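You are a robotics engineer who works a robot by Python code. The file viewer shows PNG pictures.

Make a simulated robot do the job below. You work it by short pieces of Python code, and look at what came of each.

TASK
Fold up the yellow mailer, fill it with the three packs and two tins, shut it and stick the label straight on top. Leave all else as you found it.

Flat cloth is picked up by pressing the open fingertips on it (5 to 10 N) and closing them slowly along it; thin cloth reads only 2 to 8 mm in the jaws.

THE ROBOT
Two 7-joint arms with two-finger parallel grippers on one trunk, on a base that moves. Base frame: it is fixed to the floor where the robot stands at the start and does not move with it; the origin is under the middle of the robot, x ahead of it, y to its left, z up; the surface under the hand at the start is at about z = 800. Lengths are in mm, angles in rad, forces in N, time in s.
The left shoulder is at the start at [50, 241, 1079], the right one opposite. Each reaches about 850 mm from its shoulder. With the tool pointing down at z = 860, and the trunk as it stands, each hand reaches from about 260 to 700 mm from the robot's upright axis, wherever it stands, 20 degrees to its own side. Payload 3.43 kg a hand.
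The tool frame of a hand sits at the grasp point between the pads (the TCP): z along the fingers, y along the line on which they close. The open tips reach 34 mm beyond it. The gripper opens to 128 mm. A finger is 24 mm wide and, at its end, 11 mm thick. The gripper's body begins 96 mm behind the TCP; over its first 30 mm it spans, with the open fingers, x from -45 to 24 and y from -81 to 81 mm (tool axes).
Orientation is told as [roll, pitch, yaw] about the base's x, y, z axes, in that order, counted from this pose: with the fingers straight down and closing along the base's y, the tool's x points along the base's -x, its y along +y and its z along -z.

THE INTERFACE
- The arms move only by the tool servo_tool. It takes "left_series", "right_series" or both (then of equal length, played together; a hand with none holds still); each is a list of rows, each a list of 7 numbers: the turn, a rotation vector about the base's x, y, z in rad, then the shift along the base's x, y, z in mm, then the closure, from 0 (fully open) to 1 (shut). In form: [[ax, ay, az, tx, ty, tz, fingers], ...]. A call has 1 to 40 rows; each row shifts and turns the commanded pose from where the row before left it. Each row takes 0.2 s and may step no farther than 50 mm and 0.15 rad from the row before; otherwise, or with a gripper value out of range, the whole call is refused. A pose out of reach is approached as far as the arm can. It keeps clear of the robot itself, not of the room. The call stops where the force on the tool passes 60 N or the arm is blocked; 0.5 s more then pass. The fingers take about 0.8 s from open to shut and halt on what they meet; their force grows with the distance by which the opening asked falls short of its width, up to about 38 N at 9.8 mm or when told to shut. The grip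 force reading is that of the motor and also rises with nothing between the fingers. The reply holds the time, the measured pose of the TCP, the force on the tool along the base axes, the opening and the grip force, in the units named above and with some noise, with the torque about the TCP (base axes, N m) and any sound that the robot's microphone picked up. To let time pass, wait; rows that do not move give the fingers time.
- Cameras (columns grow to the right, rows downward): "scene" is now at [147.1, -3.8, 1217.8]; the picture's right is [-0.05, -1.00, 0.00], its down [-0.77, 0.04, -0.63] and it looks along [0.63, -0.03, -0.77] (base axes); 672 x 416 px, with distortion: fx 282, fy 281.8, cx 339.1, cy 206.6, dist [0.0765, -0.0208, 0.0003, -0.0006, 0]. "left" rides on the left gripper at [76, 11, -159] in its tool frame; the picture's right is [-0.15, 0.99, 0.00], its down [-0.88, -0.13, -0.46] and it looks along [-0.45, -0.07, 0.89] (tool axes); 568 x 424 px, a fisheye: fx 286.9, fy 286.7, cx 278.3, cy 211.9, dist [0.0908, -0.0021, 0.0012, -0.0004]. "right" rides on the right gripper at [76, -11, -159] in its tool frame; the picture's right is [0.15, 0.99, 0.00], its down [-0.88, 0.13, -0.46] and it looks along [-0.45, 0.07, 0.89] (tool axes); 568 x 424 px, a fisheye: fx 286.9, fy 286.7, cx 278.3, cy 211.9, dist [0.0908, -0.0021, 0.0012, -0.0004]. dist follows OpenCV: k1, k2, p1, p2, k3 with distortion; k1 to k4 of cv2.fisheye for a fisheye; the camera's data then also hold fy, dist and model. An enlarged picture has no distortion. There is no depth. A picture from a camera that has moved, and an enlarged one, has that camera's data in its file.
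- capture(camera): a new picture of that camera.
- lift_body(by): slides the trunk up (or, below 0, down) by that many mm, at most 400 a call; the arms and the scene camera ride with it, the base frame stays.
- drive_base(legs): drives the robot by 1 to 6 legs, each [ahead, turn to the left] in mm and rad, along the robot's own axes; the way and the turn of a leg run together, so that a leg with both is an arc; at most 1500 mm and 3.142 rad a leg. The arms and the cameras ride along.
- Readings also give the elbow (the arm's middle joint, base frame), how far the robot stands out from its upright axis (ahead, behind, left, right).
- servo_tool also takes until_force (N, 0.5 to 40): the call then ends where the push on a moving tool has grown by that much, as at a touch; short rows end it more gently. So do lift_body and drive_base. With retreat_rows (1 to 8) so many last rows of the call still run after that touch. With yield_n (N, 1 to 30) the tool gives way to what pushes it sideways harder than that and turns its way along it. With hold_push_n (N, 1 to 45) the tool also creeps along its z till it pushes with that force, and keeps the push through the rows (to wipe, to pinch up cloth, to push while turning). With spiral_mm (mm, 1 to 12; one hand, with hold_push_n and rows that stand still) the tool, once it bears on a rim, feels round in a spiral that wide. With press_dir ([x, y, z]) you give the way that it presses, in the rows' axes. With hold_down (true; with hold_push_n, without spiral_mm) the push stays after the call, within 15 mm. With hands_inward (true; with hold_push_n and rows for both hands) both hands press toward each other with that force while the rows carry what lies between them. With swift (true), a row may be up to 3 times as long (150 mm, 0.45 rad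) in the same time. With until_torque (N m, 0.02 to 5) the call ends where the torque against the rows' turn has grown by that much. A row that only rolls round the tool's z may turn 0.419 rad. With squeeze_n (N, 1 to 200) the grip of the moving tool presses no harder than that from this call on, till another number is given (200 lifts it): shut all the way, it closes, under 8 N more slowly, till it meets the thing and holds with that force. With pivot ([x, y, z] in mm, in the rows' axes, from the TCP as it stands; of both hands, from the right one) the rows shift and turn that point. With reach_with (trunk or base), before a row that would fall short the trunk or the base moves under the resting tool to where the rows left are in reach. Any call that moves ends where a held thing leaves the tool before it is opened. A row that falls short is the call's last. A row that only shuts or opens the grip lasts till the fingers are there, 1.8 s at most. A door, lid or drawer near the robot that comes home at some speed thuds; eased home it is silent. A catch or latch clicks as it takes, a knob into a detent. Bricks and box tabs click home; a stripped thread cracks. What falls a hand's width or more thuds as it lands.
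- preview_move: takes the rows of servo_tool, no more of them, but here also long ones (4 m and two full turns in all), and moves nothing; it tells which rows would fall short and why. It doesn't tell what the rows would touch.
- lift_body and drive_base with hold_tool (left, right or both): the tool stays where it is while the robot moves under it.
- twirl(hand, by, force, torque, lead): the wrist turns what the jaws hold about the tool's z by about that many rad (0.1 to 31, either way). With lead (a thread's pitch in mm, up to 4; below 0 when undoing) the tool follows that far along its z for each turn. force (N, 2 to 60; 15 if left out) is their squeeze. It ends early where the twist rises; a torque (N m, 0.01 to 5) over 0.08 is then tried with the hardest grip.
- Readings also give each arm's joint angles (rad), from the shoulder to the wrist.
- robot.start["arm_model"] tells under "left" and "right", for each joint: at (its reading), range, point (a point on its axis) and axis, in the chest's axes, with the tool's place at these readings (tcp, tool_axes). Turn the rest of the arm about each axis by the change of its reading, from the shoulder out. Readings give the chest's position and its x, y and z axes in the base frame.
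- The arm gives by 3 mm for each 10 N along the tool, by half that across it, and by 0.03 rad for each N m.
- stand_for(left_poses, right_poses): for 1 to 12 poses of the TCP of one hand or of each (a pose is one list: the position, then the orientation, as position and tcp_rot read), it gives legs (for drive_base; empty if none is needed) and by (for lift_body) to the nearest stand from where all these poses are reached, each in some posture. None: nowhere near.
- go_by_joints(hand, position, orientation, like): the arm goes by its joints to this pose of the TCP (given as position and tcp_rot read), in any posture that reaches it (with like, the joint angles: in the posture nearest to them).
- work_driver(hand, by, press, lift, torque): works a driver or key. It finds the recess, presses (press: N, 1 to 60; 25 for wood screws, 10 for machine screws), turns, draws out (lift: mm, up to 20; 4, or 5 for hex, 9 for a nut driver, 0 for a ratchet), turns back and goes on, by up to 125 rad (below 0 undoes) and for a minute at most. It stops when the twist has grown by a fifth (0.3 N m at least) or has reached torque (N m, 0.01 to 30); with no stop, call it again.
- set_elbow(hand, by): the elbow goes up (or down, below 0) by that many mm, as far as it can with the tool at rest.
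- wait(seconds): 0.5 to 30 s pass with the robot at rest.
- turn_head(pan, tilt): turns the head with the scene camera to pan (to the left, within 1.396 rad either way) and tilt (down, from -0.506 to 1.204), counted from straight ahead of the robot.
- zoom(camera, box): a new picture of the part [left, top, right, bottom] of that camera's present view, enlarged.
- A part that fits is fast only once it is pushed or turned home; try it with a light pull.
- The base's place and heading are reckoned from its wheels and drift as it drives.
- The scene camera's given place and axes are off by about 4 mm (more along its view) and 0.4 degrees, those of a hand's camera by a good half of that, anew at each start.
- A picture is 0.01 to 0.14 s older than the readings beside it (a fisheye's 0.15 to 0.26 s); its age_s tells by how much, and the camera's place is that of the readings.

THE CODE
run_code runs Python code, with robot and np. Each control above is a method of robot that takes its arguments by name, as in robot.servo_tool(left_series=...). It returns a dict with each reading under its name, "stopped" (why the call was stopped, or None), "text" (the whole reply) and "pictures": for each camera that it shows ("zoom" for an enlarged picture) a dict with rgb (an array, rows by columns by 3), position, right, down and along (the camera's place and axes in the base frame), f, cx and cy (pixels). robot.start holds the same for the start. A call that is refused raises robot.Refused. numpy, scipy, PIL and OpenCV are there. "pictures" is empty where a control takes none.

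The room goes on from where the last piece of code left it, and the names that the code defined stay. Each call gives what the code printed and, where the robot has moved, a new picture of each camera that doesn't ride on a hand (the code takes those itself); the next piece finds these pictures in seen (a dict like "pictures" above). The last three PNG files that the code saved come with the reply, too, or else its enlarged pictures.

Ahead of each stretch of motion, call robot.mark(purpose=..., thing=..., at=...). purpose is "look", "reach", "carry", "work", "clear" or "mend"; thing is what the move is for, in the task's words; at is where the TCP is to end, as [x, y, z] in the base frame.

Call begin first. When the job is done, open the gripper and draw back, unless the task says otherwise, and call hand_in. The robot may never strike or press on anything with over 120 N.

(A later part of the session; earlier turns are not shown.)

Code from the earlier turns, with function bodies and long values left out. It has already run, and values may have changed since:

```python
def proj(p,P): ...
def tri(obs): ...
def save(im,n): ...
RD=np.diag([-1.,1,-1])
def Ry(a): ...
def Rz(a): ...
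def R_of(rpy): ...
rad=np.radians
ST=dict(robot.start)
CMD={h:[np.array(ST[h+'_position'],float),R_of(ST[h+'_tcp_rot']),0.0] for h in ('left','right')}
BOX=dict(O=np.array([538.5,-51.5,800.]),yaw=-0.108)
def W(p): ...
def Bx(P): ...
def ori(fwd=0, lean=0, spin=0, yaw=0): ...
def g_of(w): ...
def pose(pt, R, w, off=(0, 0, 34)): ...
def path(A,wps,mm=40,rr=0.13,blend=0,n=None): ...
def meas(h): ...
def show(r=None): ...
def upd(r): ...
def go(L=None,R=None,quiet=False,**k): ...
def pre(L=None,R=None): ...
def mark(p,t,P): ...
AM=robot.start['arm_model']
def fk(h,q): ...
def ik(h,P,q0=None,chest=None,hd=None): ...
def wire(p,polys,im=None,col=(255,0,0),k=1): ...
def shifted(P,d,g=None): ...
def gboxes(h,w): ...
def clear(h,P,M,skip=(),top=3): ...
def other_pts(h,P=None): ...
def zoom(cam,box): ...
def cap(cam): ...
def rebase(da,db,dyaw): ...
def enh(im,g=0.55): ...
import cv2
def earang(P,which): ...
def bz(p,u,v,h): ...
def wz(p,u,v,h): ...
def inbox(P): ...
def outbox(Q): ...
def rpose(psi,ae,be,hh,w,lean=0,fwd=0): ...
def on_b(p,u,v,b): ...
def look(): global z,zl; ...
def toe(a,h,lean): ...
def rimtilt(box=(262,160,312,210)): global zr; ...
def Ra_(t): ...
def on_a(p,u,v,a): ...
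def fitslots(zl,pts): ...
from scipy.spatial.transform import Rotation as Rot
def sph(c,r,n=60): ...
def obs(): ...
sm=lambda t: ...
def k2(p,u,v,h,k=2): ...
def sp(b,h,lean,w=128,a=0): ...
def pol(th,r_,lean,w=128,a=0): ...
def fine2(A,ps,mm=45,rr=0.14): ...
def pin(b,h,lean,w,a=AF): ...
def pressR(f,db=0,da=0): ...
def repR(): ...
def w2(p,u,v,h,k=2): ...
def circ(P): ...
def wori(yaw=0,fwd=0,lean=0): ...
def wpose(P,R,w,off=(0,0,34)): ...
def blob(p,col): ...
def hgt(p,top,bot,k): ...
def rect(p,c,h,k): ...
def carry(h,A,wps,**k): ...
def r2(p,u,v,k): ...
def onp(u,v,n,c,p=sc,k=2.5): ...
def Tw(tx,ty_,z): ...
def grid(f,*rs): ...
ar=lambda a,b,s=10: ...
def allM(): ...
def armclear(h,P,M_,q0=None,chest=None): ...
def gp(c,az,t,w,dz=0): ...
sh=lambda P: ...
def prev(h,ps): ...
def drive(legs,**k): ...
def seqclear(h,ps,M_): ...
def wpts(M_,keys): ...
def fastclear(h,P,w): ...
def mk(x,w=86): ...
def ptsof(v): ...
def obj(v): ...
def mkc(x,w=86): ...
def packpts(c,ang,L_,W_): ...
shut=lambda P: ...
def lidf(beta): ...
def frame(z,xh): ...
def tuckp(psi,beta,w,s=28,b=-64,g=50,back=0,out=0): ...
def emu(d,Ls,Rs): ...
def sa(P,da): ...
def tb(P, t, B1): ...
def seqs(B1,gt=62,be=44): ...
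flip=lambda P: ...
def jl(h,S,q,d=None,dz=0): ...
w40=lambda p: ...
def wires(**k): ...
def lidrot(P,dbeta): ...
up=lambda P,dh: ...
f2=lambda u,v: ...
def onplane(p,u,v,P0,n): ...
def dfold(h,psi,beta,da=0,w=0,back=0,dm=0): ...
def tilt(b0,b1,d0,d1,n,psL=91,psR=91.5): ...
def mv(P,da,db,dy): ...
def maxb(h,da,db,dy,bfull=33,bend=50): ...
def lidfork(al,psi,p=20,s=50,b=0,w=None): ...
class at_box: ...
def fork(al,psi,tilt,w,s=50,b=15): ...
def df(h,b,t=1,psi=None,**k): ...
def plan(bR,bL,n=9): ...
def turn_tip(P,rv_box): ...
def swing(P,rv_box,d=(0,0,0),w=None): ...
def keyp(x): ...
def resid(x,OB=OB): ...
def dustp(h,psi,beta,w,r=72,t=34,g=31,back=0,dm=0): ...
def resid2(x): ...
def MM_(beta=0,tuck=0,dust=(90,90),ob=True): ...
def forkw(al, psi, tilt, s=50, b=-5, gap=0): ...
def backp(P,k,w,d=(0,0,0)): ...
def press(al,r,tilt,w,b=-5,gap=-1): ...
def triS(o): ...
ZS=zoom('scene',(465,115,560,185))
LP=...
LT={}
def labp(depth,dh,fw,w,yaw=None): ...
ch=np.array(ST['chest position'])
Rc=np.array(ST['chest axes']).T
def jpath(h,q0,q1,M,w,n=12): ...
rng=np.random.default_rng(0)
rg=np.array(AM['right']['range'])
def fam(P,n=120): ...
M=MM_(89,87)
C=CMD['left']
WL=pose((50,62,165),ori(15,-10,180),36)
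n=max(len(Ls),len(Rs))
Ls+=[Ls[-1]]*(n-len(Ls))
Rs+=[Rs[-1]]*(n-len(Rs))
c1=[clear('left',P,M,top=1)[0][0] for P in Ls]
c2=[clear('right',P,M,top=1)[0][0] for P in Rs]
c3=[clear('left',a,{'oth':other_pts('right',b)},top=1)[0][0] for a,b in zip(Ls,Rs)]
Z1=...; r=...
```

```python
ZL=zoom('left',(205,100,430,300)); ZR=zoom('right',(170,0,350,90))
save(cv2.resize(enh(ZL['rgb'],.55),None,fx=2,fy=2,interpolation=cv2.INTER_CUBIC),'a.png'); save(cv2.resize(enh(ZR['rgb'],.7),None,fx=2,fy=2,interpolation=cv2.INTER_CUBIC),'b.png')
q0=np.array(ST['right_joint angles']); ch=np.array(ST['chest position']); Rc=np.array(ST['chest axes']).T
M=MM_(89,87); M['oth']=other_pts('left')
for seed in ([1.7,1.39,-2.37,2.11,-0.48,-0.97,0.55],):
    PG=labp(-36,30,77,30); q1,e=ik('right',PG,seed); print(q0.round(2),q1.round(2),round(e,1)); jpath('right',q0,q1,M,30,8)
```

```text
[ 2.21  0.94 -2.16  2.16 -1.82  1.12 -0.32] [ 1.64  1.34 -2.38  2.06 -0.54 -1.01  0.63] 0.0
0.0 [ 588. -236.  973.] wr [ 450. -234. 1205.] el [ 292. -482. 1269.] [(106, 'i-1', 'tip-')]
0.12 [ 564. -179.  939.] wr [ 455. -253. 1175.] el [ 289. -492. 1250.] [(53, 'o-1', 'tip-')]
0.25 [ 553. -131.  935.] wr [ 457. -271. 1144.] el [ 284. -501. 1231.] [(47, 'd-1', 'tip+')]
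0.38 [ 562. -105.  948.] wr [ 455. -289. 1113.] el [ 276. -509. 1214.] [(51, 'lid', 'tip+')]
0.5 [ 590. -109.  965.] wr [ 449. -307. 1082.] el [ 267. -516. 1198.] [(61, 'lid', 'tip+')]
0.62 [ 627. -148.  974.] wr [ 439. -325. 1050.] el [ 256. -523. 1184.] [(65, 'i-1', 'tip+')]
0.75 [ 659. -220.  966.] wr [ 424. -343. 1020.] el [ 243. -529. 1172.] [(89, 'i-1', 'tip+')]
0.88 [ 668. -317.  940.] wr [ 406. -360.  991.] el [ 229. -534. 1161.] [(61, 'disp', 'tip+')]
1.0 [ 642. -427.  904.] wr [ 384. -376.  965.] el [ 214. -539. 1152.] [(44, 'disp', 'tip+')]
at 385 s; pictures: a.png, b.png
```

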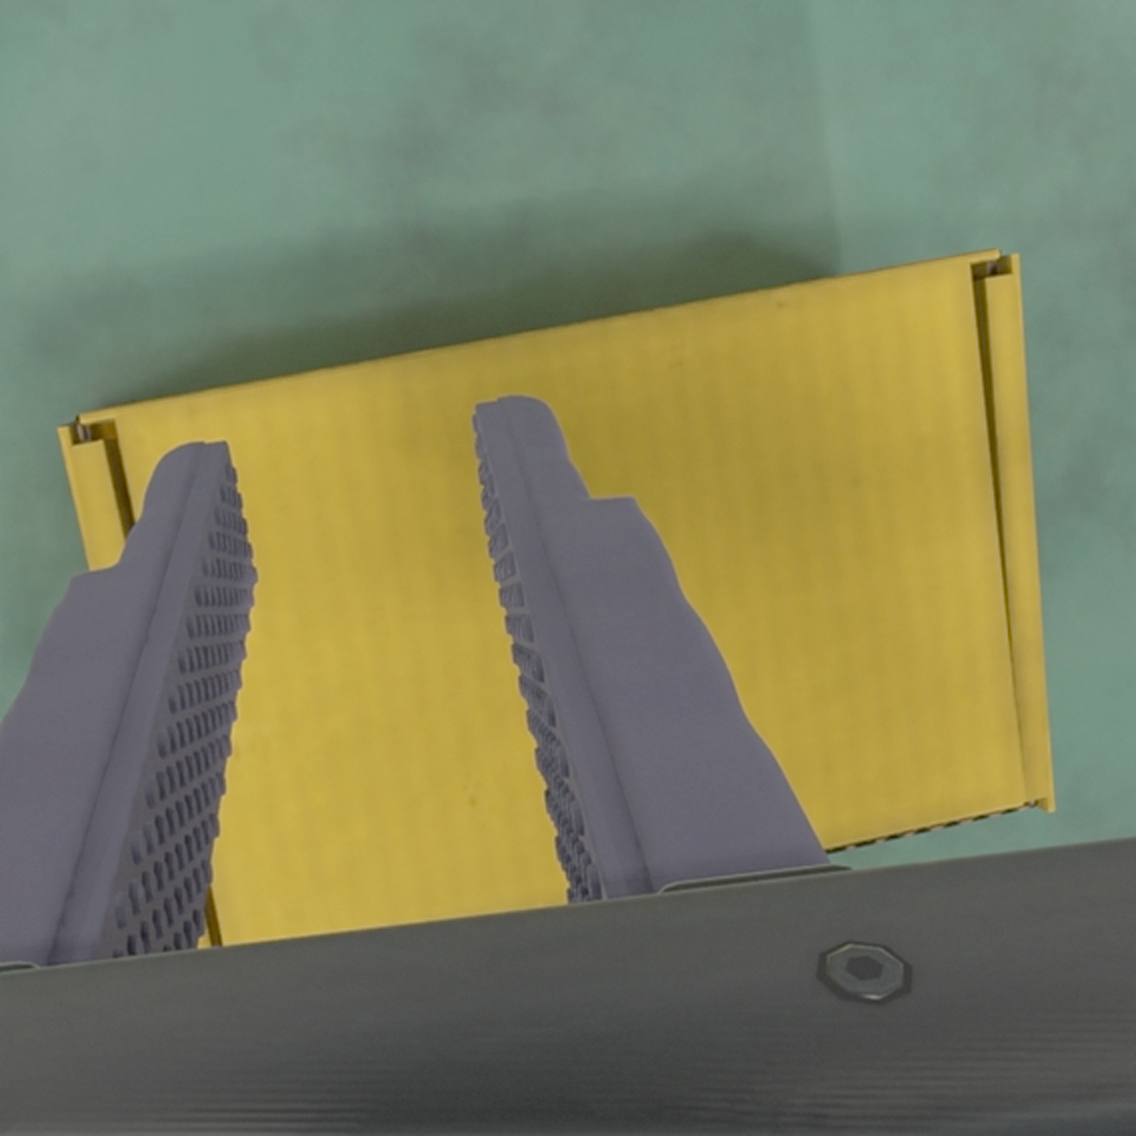

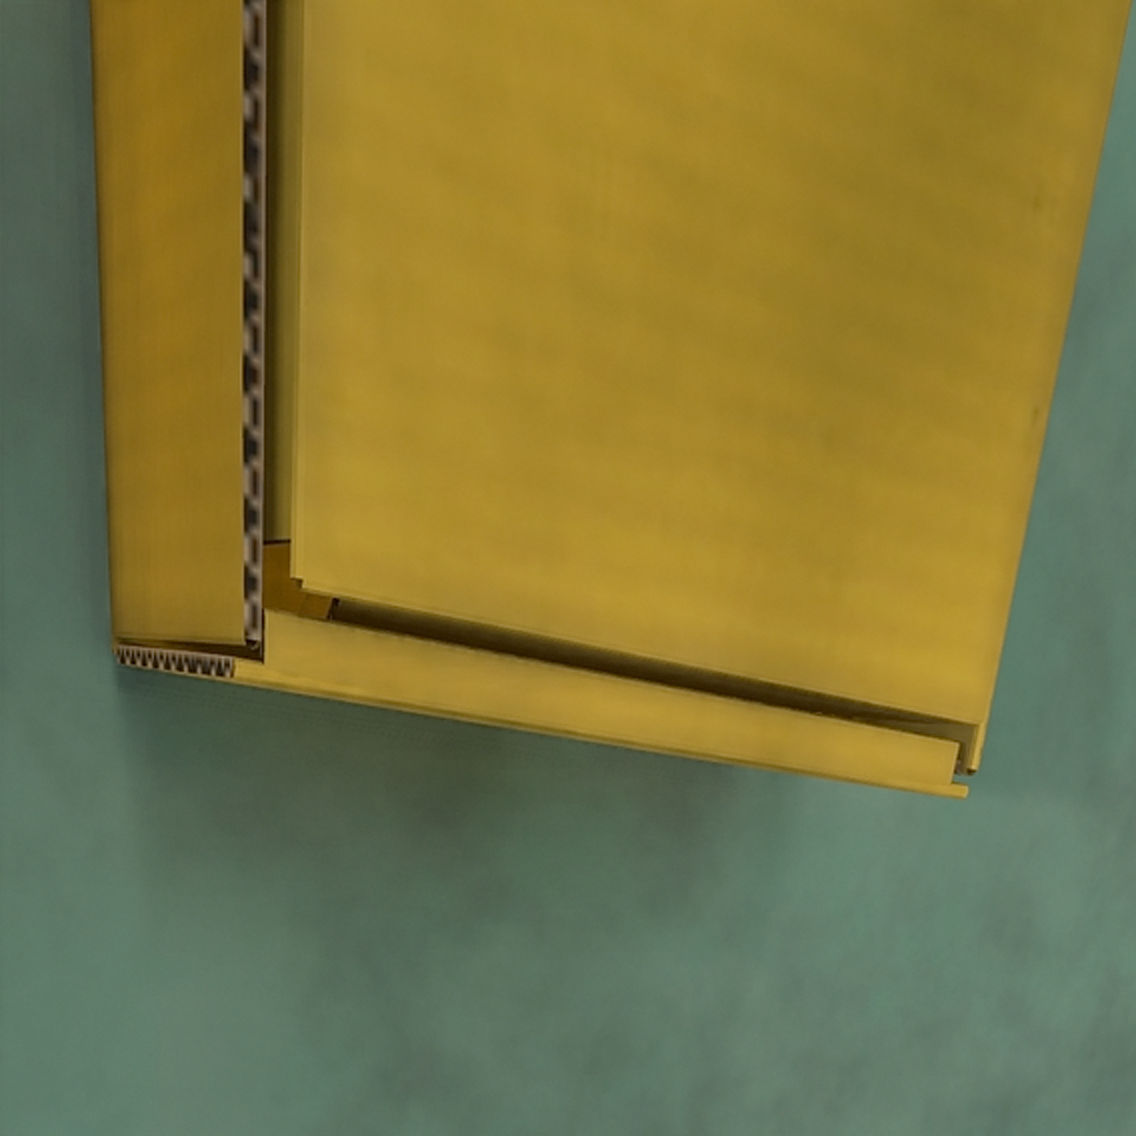

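```python
CP={'oBR':[(ZL,1017,255),(ZR,967,792),(Z1,965,112)],'oFR':[(ZL,1053,811),(ZR,234,672),(Z1,1074,478)],'oBL':[(ZL,61,426),(Z1,211,158)],'hR':[(ZL,971,266),(ZR,977,724),(Z1,927,115)],'hL':[(ZL,116,420),(Z1,249,157)],'bR':[(ZL,1023,803),(ZR,302,585),(Z1,1029,442)]}
for k,o in CP.items():
    X,e=tri([(p,*f2(u,v)) for p,u,v in o]); print(k,Bx(X).round(1),e, Bx(tri([(p,*f2(u,v)) for p,u,v in o[:2]])[0]).round(1))
for h in (81,84):
    for nm,Z,extra in (('L',ZL,{}),('R',ZR,{'b1':(303,5),'h1':(1126,5)}),('S',Z1,{'bL':(246,496),'oFL':(202,540)})):
        d={k:k2(Z,*[(u,v) for p,u,v in o if p is Z][0],h)[:2].tolist() for k,o in CP.items() if any(p is Z for p,_,_ in o)}
        d.update({k:k2(Z,u,v,h)[:2].tolist() for k,(u,v) in extra.items()}); print(h,nm,d)
```

```text
oBR [  71.3 -103.7   80.2] [1.9, 1.4, 2.8] [  71.4 -104.    82.7]
oFR [ -64.5 -108.    79.2] [2.4, 0.7, 1.8] [ -64.2 -108.5   80.6]
oBL [ 64.9 113.8  74.6] [1.8, 1.8] [ 64.9 113.8  74.6]
hR [ 70.4 -92.6  80.2] [1.9, 1.3, 2.7] [ 70.4 -93.   82.6]
hL [ 64.4 102.5  75.1] [2.2, 2.2] [ 64.4 102.5  75.1]
bR [-57.6 -96.2  86. ] [1.9, 0.7, 1.4] [-57.3 -96.4  87.6]
81 L {'oBR': [71.5, -105.5], 'oFR': [-63.2, -109.5], 'oBL': [65.2, 111.5], 'hR': [70.6, -94.3], 'hL': [64.7, 100.0], 'bR': [-59.6, -101.6]}
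81 R {'oBR': [72.5, -103.8], 'oFR': [-65.4, -107.5], 'hR': [71.4, -92.6], 'bR': [-56.0, -95.1], 'b1': [-58.4, -34.5], 'h1': [70.5, 5.9]}
81 S {'oBR': [67.1, -101.2], 'oFR': [-67.0, -105.7], 'oBL': [58.1, 114.4], 'hR': [66.3, -90.1], 'hL': [58.0, 103.7], 'bR': [-55.1, -96.7], 'bL': [-63.0, 99.2], 'oFL': [-76.0, 109.3]}
84 L {'oBR': [71.5, -103.5], 'oFR': [-61.8, -107.4], 'oBL': [65.2, 111.3], 'hR': [70.6, -92.4], 'hL': [64.8, 99.9], 'bR': [-58.2, -99.6]}
84 R {'oBR': [70.0, -103.9], 'oFR': [-66.2, -107.6], 'hR': [68.9, -92.9], 'bR': [-56.9, -95.3], 'b1': [-59.3, -35.5], 'h1': [68.0, 4.5]}
84 S {'oBR': [63.8, -100.2], 'oFR': [-69.3, -104.6], 'oBL': [54.9, 113.9], 'hR': [63.0, -89.2], 'hL': [54.8, 103.3], 'bR': [-57.4, -95.7], 'bL': [-65.3, 98.8], 'oFL': [-78.2, 108.8]}
at 385 s; pictures: none, as the robot has not moved
```

```python
rebase(0.5,1.5,0.031)
rpy=Rot.from_matrix(PG[1]@RD.T).as_euler('xyz'); print(rpy,np.abs(R_of(rpy)-PG[1]).max())
mark('reach','label',PG)
try:
    r=upd(robot.go_by_joints(hand='right',position=[float(x) for x in PG[0]],orientation=[float(x) for x in rpy],like=[float(x) for x in q1]))
    CMD['right']=[PG[0].copy(),PG[1].copy(),CMD['right'][2]]; show(r); print(ST['right_joint angles'])
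    r=upd(robot.wait(seconds=0.5)); p=cap('right'); save(cv2.resize(enh(p['rgb'],.8),None,fx=2,fy=2,interpolation=cv2.INTER_CUBIC),'right.png')
except robot.Refused as e: print(e)
```

```text
[-1.34390352e+00 -4.44089210e-16  1.37579633e+00] 3.0531133177191805e-16
t 387.9 stopped: None
  left tip(box) [ 50.   60.8 166.1] dcmd [-1.2  1.9  1.2] drot [ 0.     0.002 -0.004] F(box) [-0.1 -0.2  0.2] M [0.01, 0.01, 0.04] w 36.3 gf 0.2
  right tip(box) [  16.6 -383.5  103.4] dcmd [-0.1  0.4 -0.6] drot [ 0.003 -0.002  0.   ] F(box) [-0.7  0.5  0.3] M [-0.04, -0.01, -0.01] w 30.4 gf 0.1
  | stops so far: 1, the hardest at 61 N
[1.511, 1.358, -2.234, 2.056, -0.536, -0.991, 0.595]
at 388 s; pictures: scene, right.png
```

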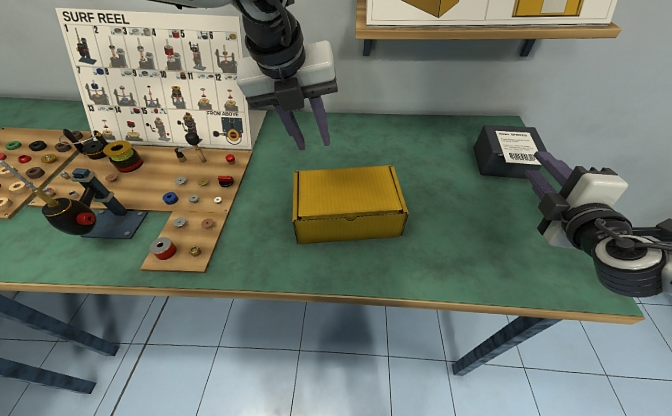

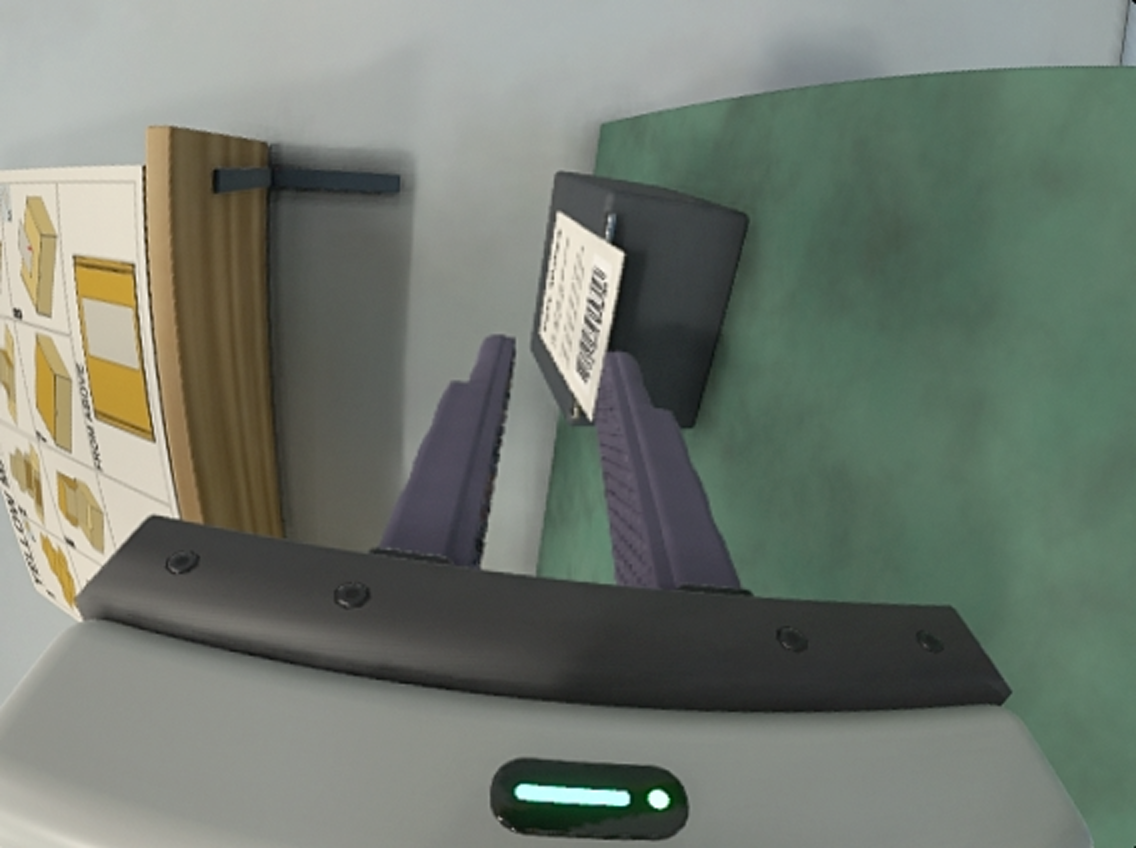

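```python
ZR=zoom('right',(245,80,385,220)); ZC=zoom('right',(0,90,100,230))
save(cv2.resize(enh(ZR['rgb'],.8),None,fx=2,fy=2,interpolation=cv2.INTER_CUBIC),'a.png'); save(cv2.resize(np.rot90(ZC['rgb'],-1).copy(),None,fx=2,fy=2,interpolation=cv2.INTER_CUBIC),'b.png')
for k in ('NL','NR','FL','FR'): print(k,(proj(ZR,[LT[k]])[0]*2+.5).round())
```

```text
NL [ 397. 1068.]
NR [516. 439.]
FL [202. 764.]
FR [269. 275.]
at 388 s; pictures: a.png, b.png
```

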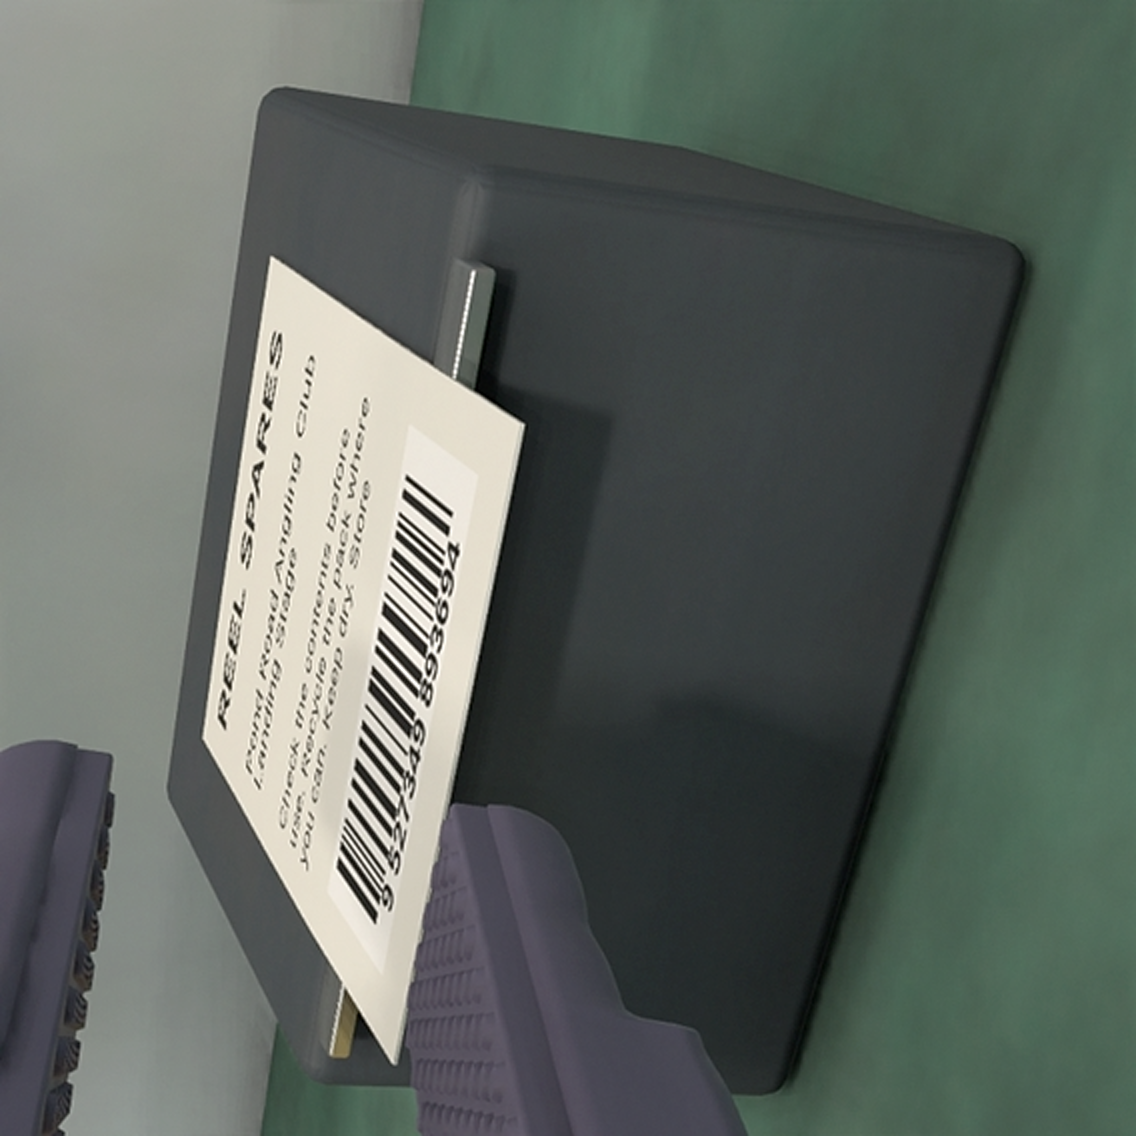

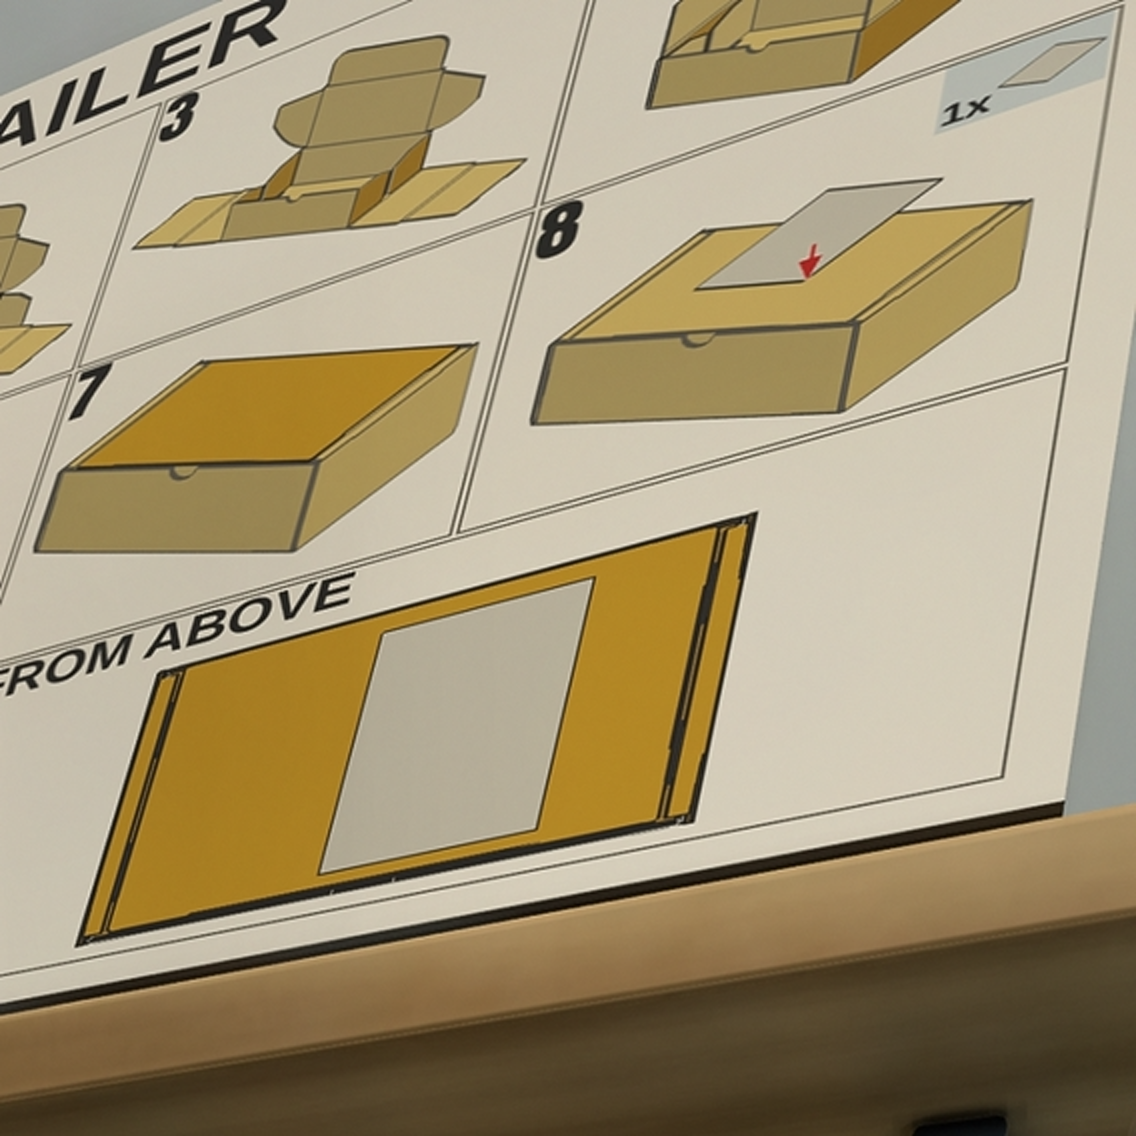

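```python
Hm=cv2.getPerspectiveTransform(np.float32([(161,674),(755,515),(691,821),(79,944)]),np.float32([(67.5,108),(67.5,-108),(-67.5,-108),(-67.5,108)]))
print(cv2.perspectiveTransform(np.float32([[(384,633),(595,577),(537,829),(318,875)]]),Hm)[0].round(1))
new={'NL':(394,1063),'NR':(522,424),'FL':(202,739),'FR':(270,257)}
for k,uv in new.items():
    o=[(ZR,*uv)]+[x for x in LP[k] if x[0] is not ZS]
    X,e=tri([(p,*f2(u,v)) for p,u,v in o]); LT[k]=X; print(k,X.round(1),e)
d=LT['FL']+LT['FR']-LT['NL']-LT['NR']; e=LT['NL']-LT['NR']; print(np.arctan2(d[1],d[0]),np.arctan2(e[1],e[0])-np.pi/2,np.linalg.norm(d)/2,np.linalg.norm(e),(LT['NL']+LT['NR'])/2)
LY=-0.205; LN=(LT['NL']+LT['NR'])/2; LD=np.array([np.cos(LY),np.sin(LY),0])
for fw in (80,82,83):
    P=labp(17,0,fw,20); print(fw,clear('right',P,obs(),top=3), min((P[0]+P[1]@(np.array(c)+np.array(e_)*[sx,sy,sz]))[2] for c,e_ in gboxes('right',20).values() for sx in(-1,1) for sy in(-1,1) for sz in(-1,1)))
```

```text
[[ 57.5  17.4]
 [ 57.8 -57.4]
 [-57.  -57.8]
 [-57.4  17.9]]
NL [ 684.3 -397.   873.3] [0.3, 0.6, 0.8]
NR [ 668.9 -472.8  873.2] [0.2, 0.6, 0.7]
FL [ 796.  -420.2  874.4] [0.5, 0.5]
FR [ 781.3 -495.5  874.3] [0.4, 0.4, 0.3]
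-0.20223199685342627 -0.20049769973468634 114.33875076195753 77.35179831428094 [ 676.6426335  -434.91597674  873.27773991]
80 [(7, 'disp', 'tip-'), (10, 'disp', 'tip+'), (32, 'disp', 'fin-')] 816.0825750148073
82 [(8, 'disp', 'tip-'), (11, 'disp', 'tip+'), (32, 'disp', 'fin-')] 811.1585294688364
83 [(8, 'disp', 'tip-'), (11, 'disp', 'tip+'), (32, 'disp', 'fin-')] 808.7245162718172
at 388 s; pictures: none, as the robot has not moved
```

```python
LY=-0.201; LN=np.array([676.6,-434.9,873.5]); LD=np.array([np.cos(LY),np.sin(LY),0])
CMD['right']=meas('right')
Rs=[labp(-22,12,80,28),labp(-8,3,81.3,26),labp(6,0.5,81.5,22),labp(16.5,-1.2,81.5,20)]
r=pre(None,Rs)
if 'every row' in r['text']:
    mark('reach','label',Rs[-1])
    r=go(None,Rs); r=upd(robot.wait(seconds=0.5))
    P=meas('right'); t=P[0]+P[1]@[0,0,34]-LN; print('depth',t@LD,'side',t@np.cross([0,0,1],LD),'dh',t[2])
    ZR=zoom('right',(215,90,355,230)); save(cv2.resize(enh(ZR['rgb'],.8),None,fx=2,fy=2,interpolation=cv2.INTER_CUBIC),'a.png')
    ZS=zoom('scene',(465,115,560,185)); save(cv2.resize(enh(ZS['rgb'],.7),None,fx=2,fy=2,interpolation=cv2.INTER_CUBIC),'b.png')
```

```text
every row is in reach
t 390.3 stopped: None
  left tip(box) [ 50.   60.7 166.3] dcmd [-1.2  1.8  1.4] drot [ 0.     0.002 -0.004] F(box) [ 0.4 -0.4 -0.3] M [-0.04, 0.02, 0.02] w 36.3 gf 0.1
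  right tip(box) [  66.5 -395.7   74. ] dcmd [-0.9  0.2  1.8] drot [-0.     0.004  0.   ] F(box) [-0.1  0.9 -0.2] M [0.0, -0.02, 0.03] w 20.3 gf 0.1
  | right joints allow a turn about the tool's z of: [2.443, -3.84]
  | stops so far: 1, the hardest at 61 N
depth 15.654847093012341 side 0.01546835623617637 dh 0.22595326819441652
at 391 s; pictures: scene, a.png, b.png
```

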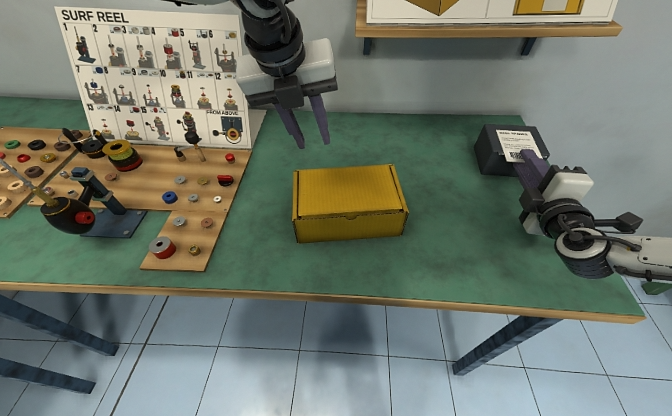

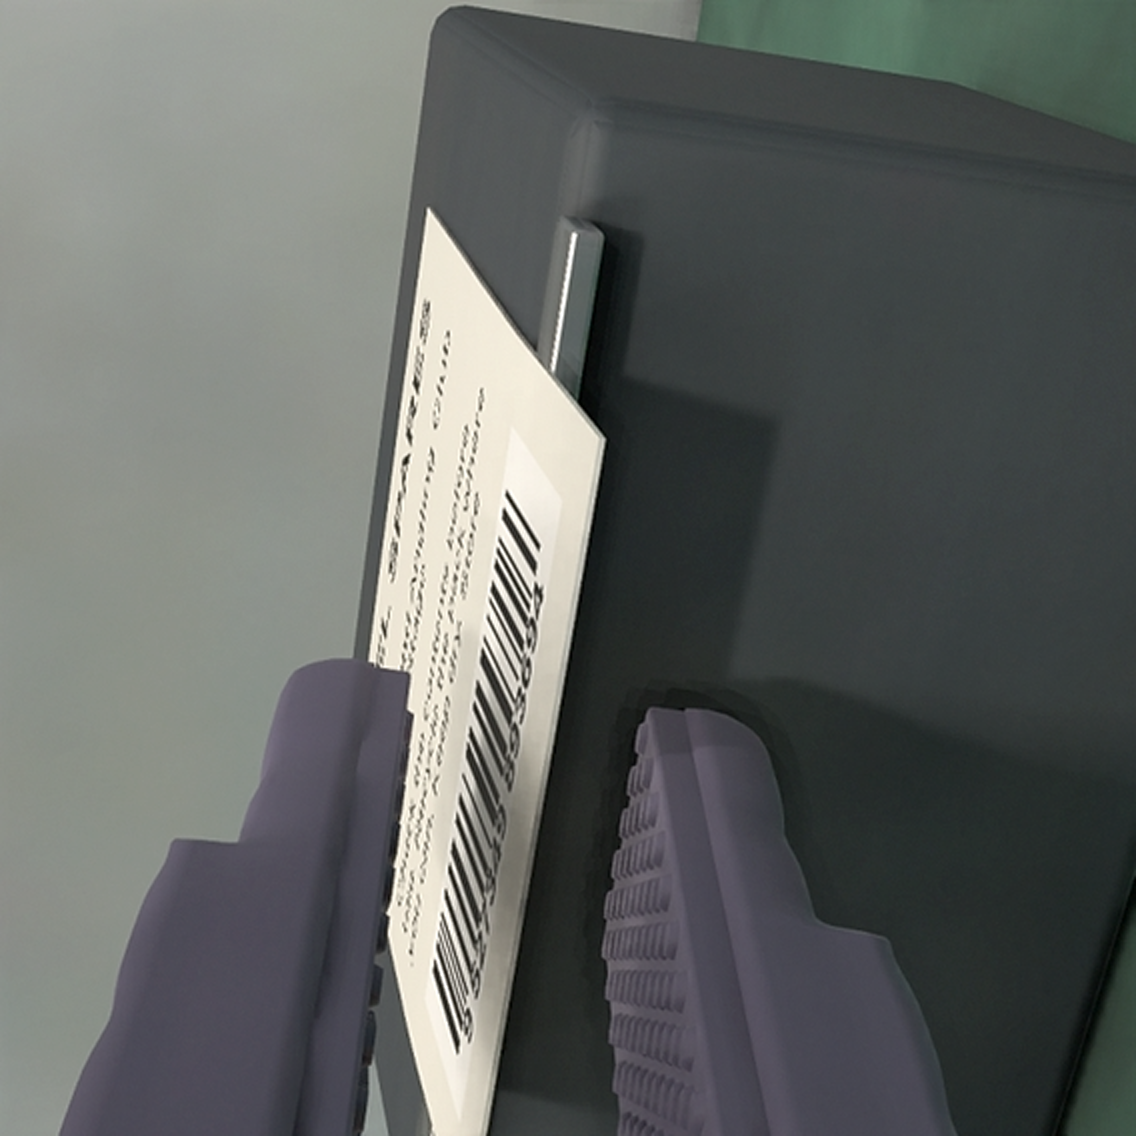

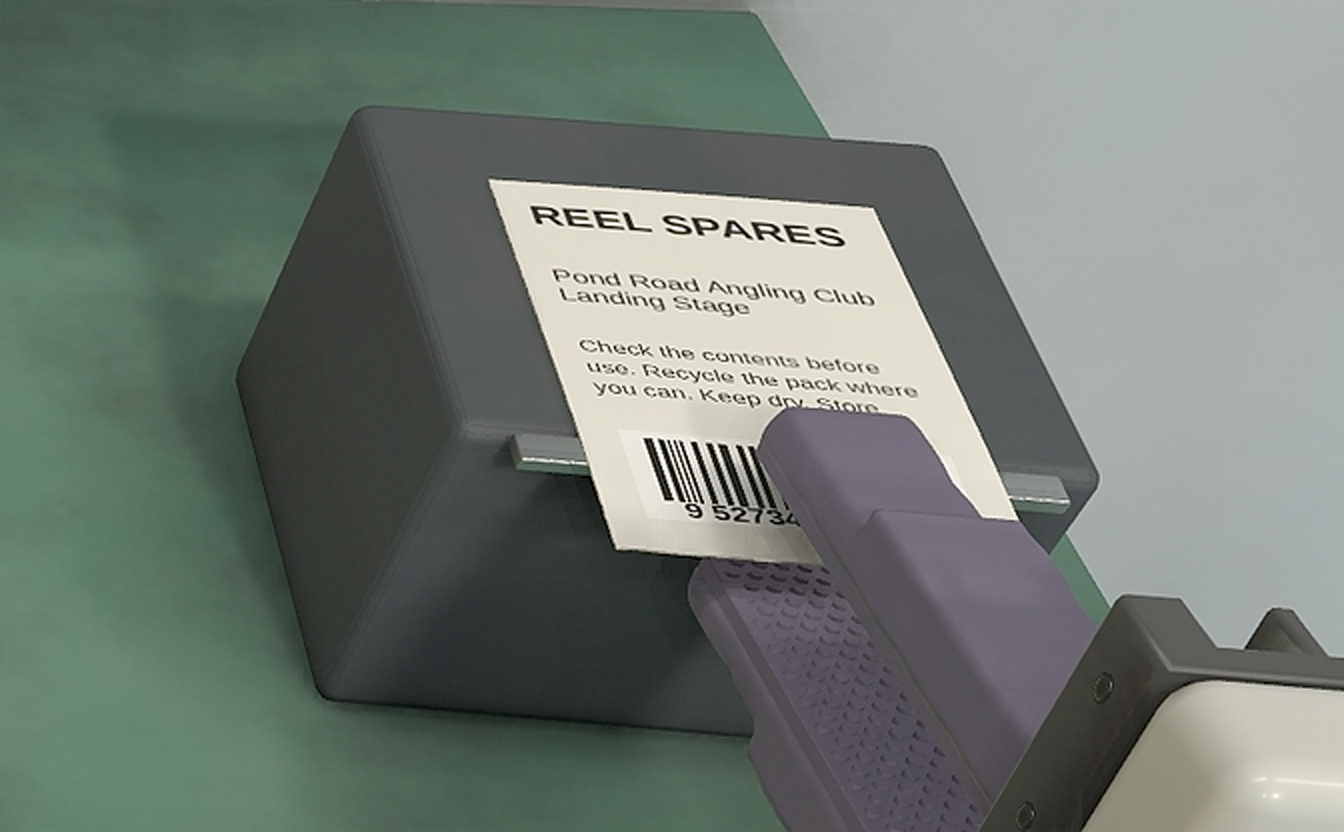

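```python
G=labp(18.5,-1.6,81.5,0)
mark('reach','label',G)
r=go(None,[labp(18.5,-1.6,81.5,14),G]); r=upd(robot.wait(seconds=0.5)); show(r)
P=meas('right'); t=P[0]+P[1]@[0,0,34]-LN; print('depth',t@LD,'side',t@np.cross([0,0,1],LD),'dh',t[2]); GP=P
ZR=zoom('right',(215,90,355,230)); save(cv2.resize(enh(ZR['rgb'],.8),None,fx=2,fy=2,interpolation=cv2.INTER_CUBIC),'a.png')
ZS=zoom('scene',(465,115,560,185)); save(cv2.resize(enh(ZS['rgb'],.7),None,fx=2,fy=2,interpolation=cv2.INTER_CUBIC),'b.png')
```

```text
t 391.6 stopped: None
  left tip(box) [ 50.5  61.2 165.7] dcmd [-0.8  2.3  0.7] drot [-0.    -0.    -0.002] F(box) [-0.2 -1.1 -0.7] M [0.02, 0.01, 0.04] w 36.3 gf 0.0
  right tip(box) [  68.7 -396.    77.4] dcmd [-0.8  0.4  5.1] drot [-0.004 -0.013  0.   ] F(box) [-2.  -1.4  5.6] M [0.04, -0.29, 0.1] w 0.3 gf 36.3
  | right joints allow a turn about the tool's z of: [2.443, -3.84]
  | stops so far: 1, the hardest at 61 N
t 392.1 stopped: None
  left tip(box) [ 50.4  61.2 165.7] dcmd [-0.9  2.3  0.7] drot [-0.    -0.    -0.002] F(box) [-0.2 -0.6  0.3] M [-0.02, -0.02, 0.02] w 36.3 gf 0.2
  right tip(box) [  68.7 -396.    77.4] dcmd [-0.8  0.4  5. ] drot [-0.004 -0.016 -0.002] F(box) [-2.2 -0.9  5.4] M [-0.01, -0.25, -0.03] w 0.3 gf 36.3
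  | stops so far: 1, the hardest at 61 N
depth 17.74033083097001 side 0.15200667036714494 dh 3.931888775942184
at 392 s; pictures: scene, a.png, b.png
```

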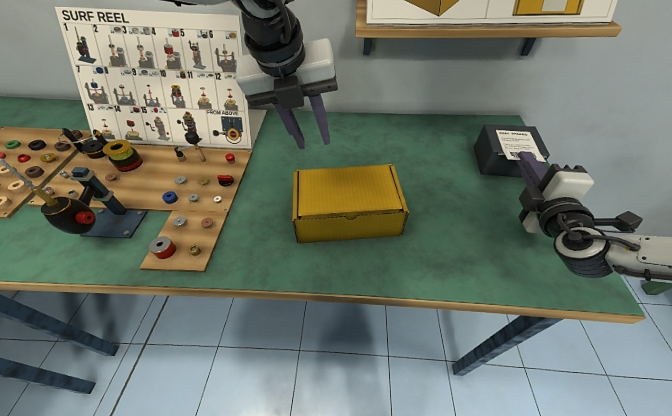

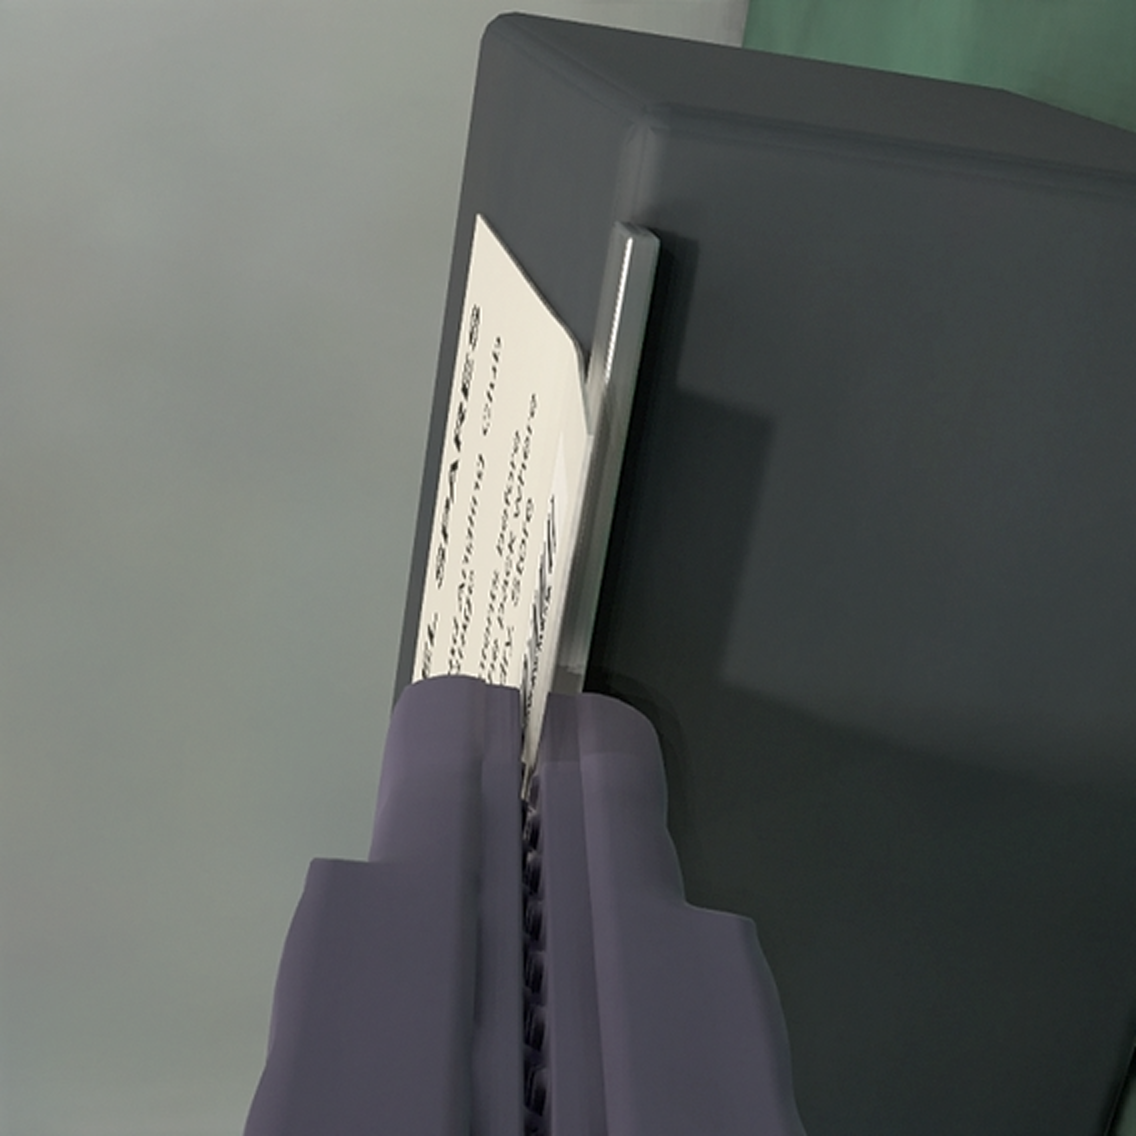

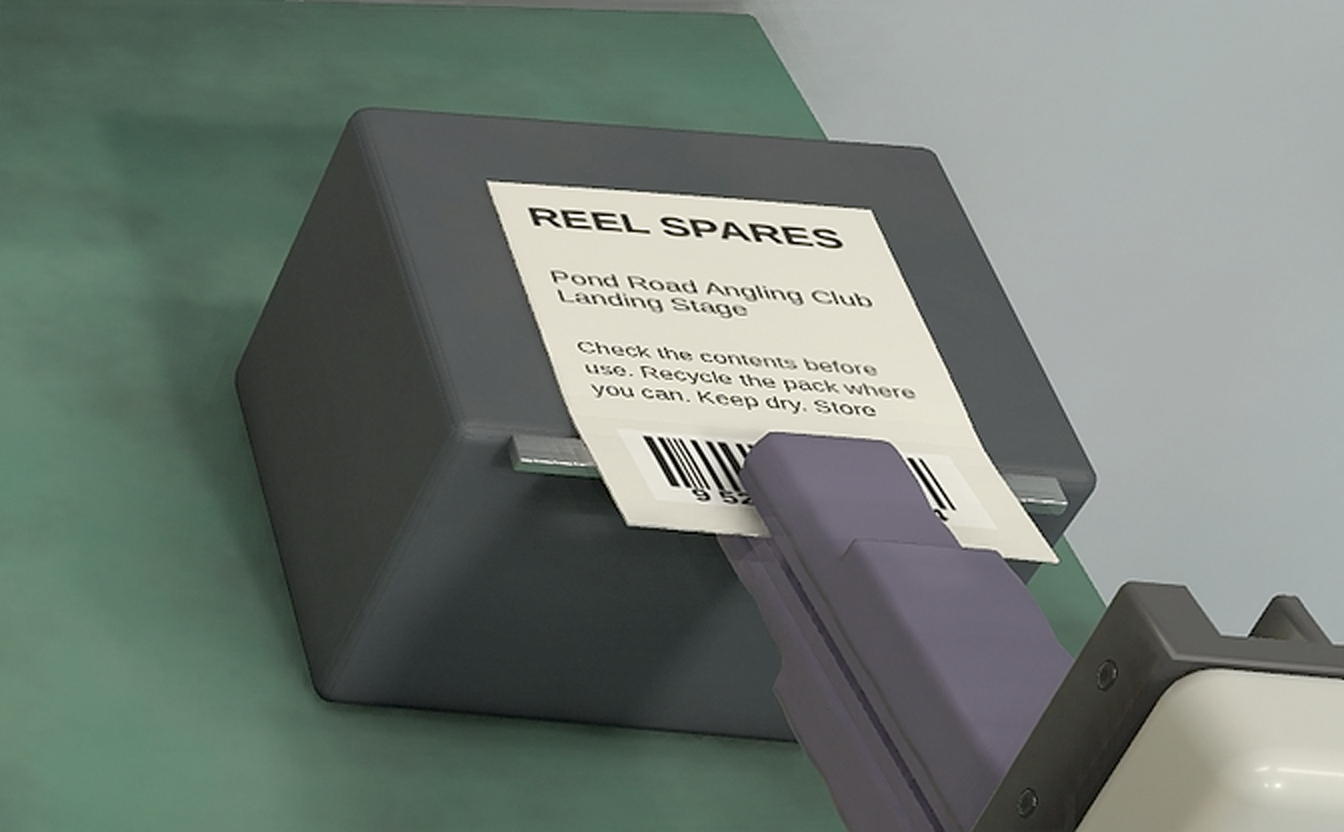

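```python
Rs=[labp(18.5,5,81.5,0),labp(19.5,13,81.5,0),labp(21,22,81.5,0),labp(23,32,81.5,0)]
mark('carry','label',Rs[-1])
r=go(None,Rs); r=upd(robot.wait(seconds=0.5)); show(r)
ZR=zoom('right',(215,90,355,230)); save(cv2.resize(enh(ZR['rgb'],.8),None,fx=2,fy=2,interpolation=cv2.INTER_CUBIC),'a.png')
ZS=zoom('scene',(465,105,580,185)); save(cv2.resize(enh(ZS['rgb'],.7),None,fx=2,fy=2,interpolation=cv2.INTER_CUBIC),'b.png')
ZL=zoom('left',(470,20,568,160)); save(enh(ZL['rgb'],.7),'c.png')
```

```text
t 393.3 stopped: None
  left tip(box) [ 51.   61.2 165.4] dcmd [-0.3  2.2  0.5] drot [ 0.001  0.001 -0.001] F(box) [-0.6  1.8  0.2] M [0.02, 0.04, 0.01] w 36.3 gf 0.0
  right tip(box) [  75.  -396.2  106. ] dcmd [1.2 1.2 0.5] drot [-0.002  0.001 -0.001] F(box) [-0.8 -0.4  0.2] M [0.0, 0.01, 0.0] w 0.3 gf 36.1
  | right joints allow a turn about the tool's z of: [2.443, -3.84]
  | stops so far: 1, the hardest at 61 N
t 393.8 stopped: None
  left tip(box) [ 51.   61.1 165.3] dcmd [-0.3  2.1  0.4] drot [ 0.001  0.001 -0.001] F(box) [ 0.5 -0.  -0.6] M [0.03, 0.01, 0.0] w 36.3 gf 0.1
  right tip(box) [  74.9 -396.3  105.7] dcmd [1.1 1.1 0.2] drot [-0.002 -0.    -0.001] F(box) [ 0.9 -0.5  0.4] M [0.01, 0.03, -0.02] w 0.3 gf 35.8
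  | stops so far: 1, the hardest at 61 N
at 394 s; pictures: scene, a.png, b.png, c.png
```

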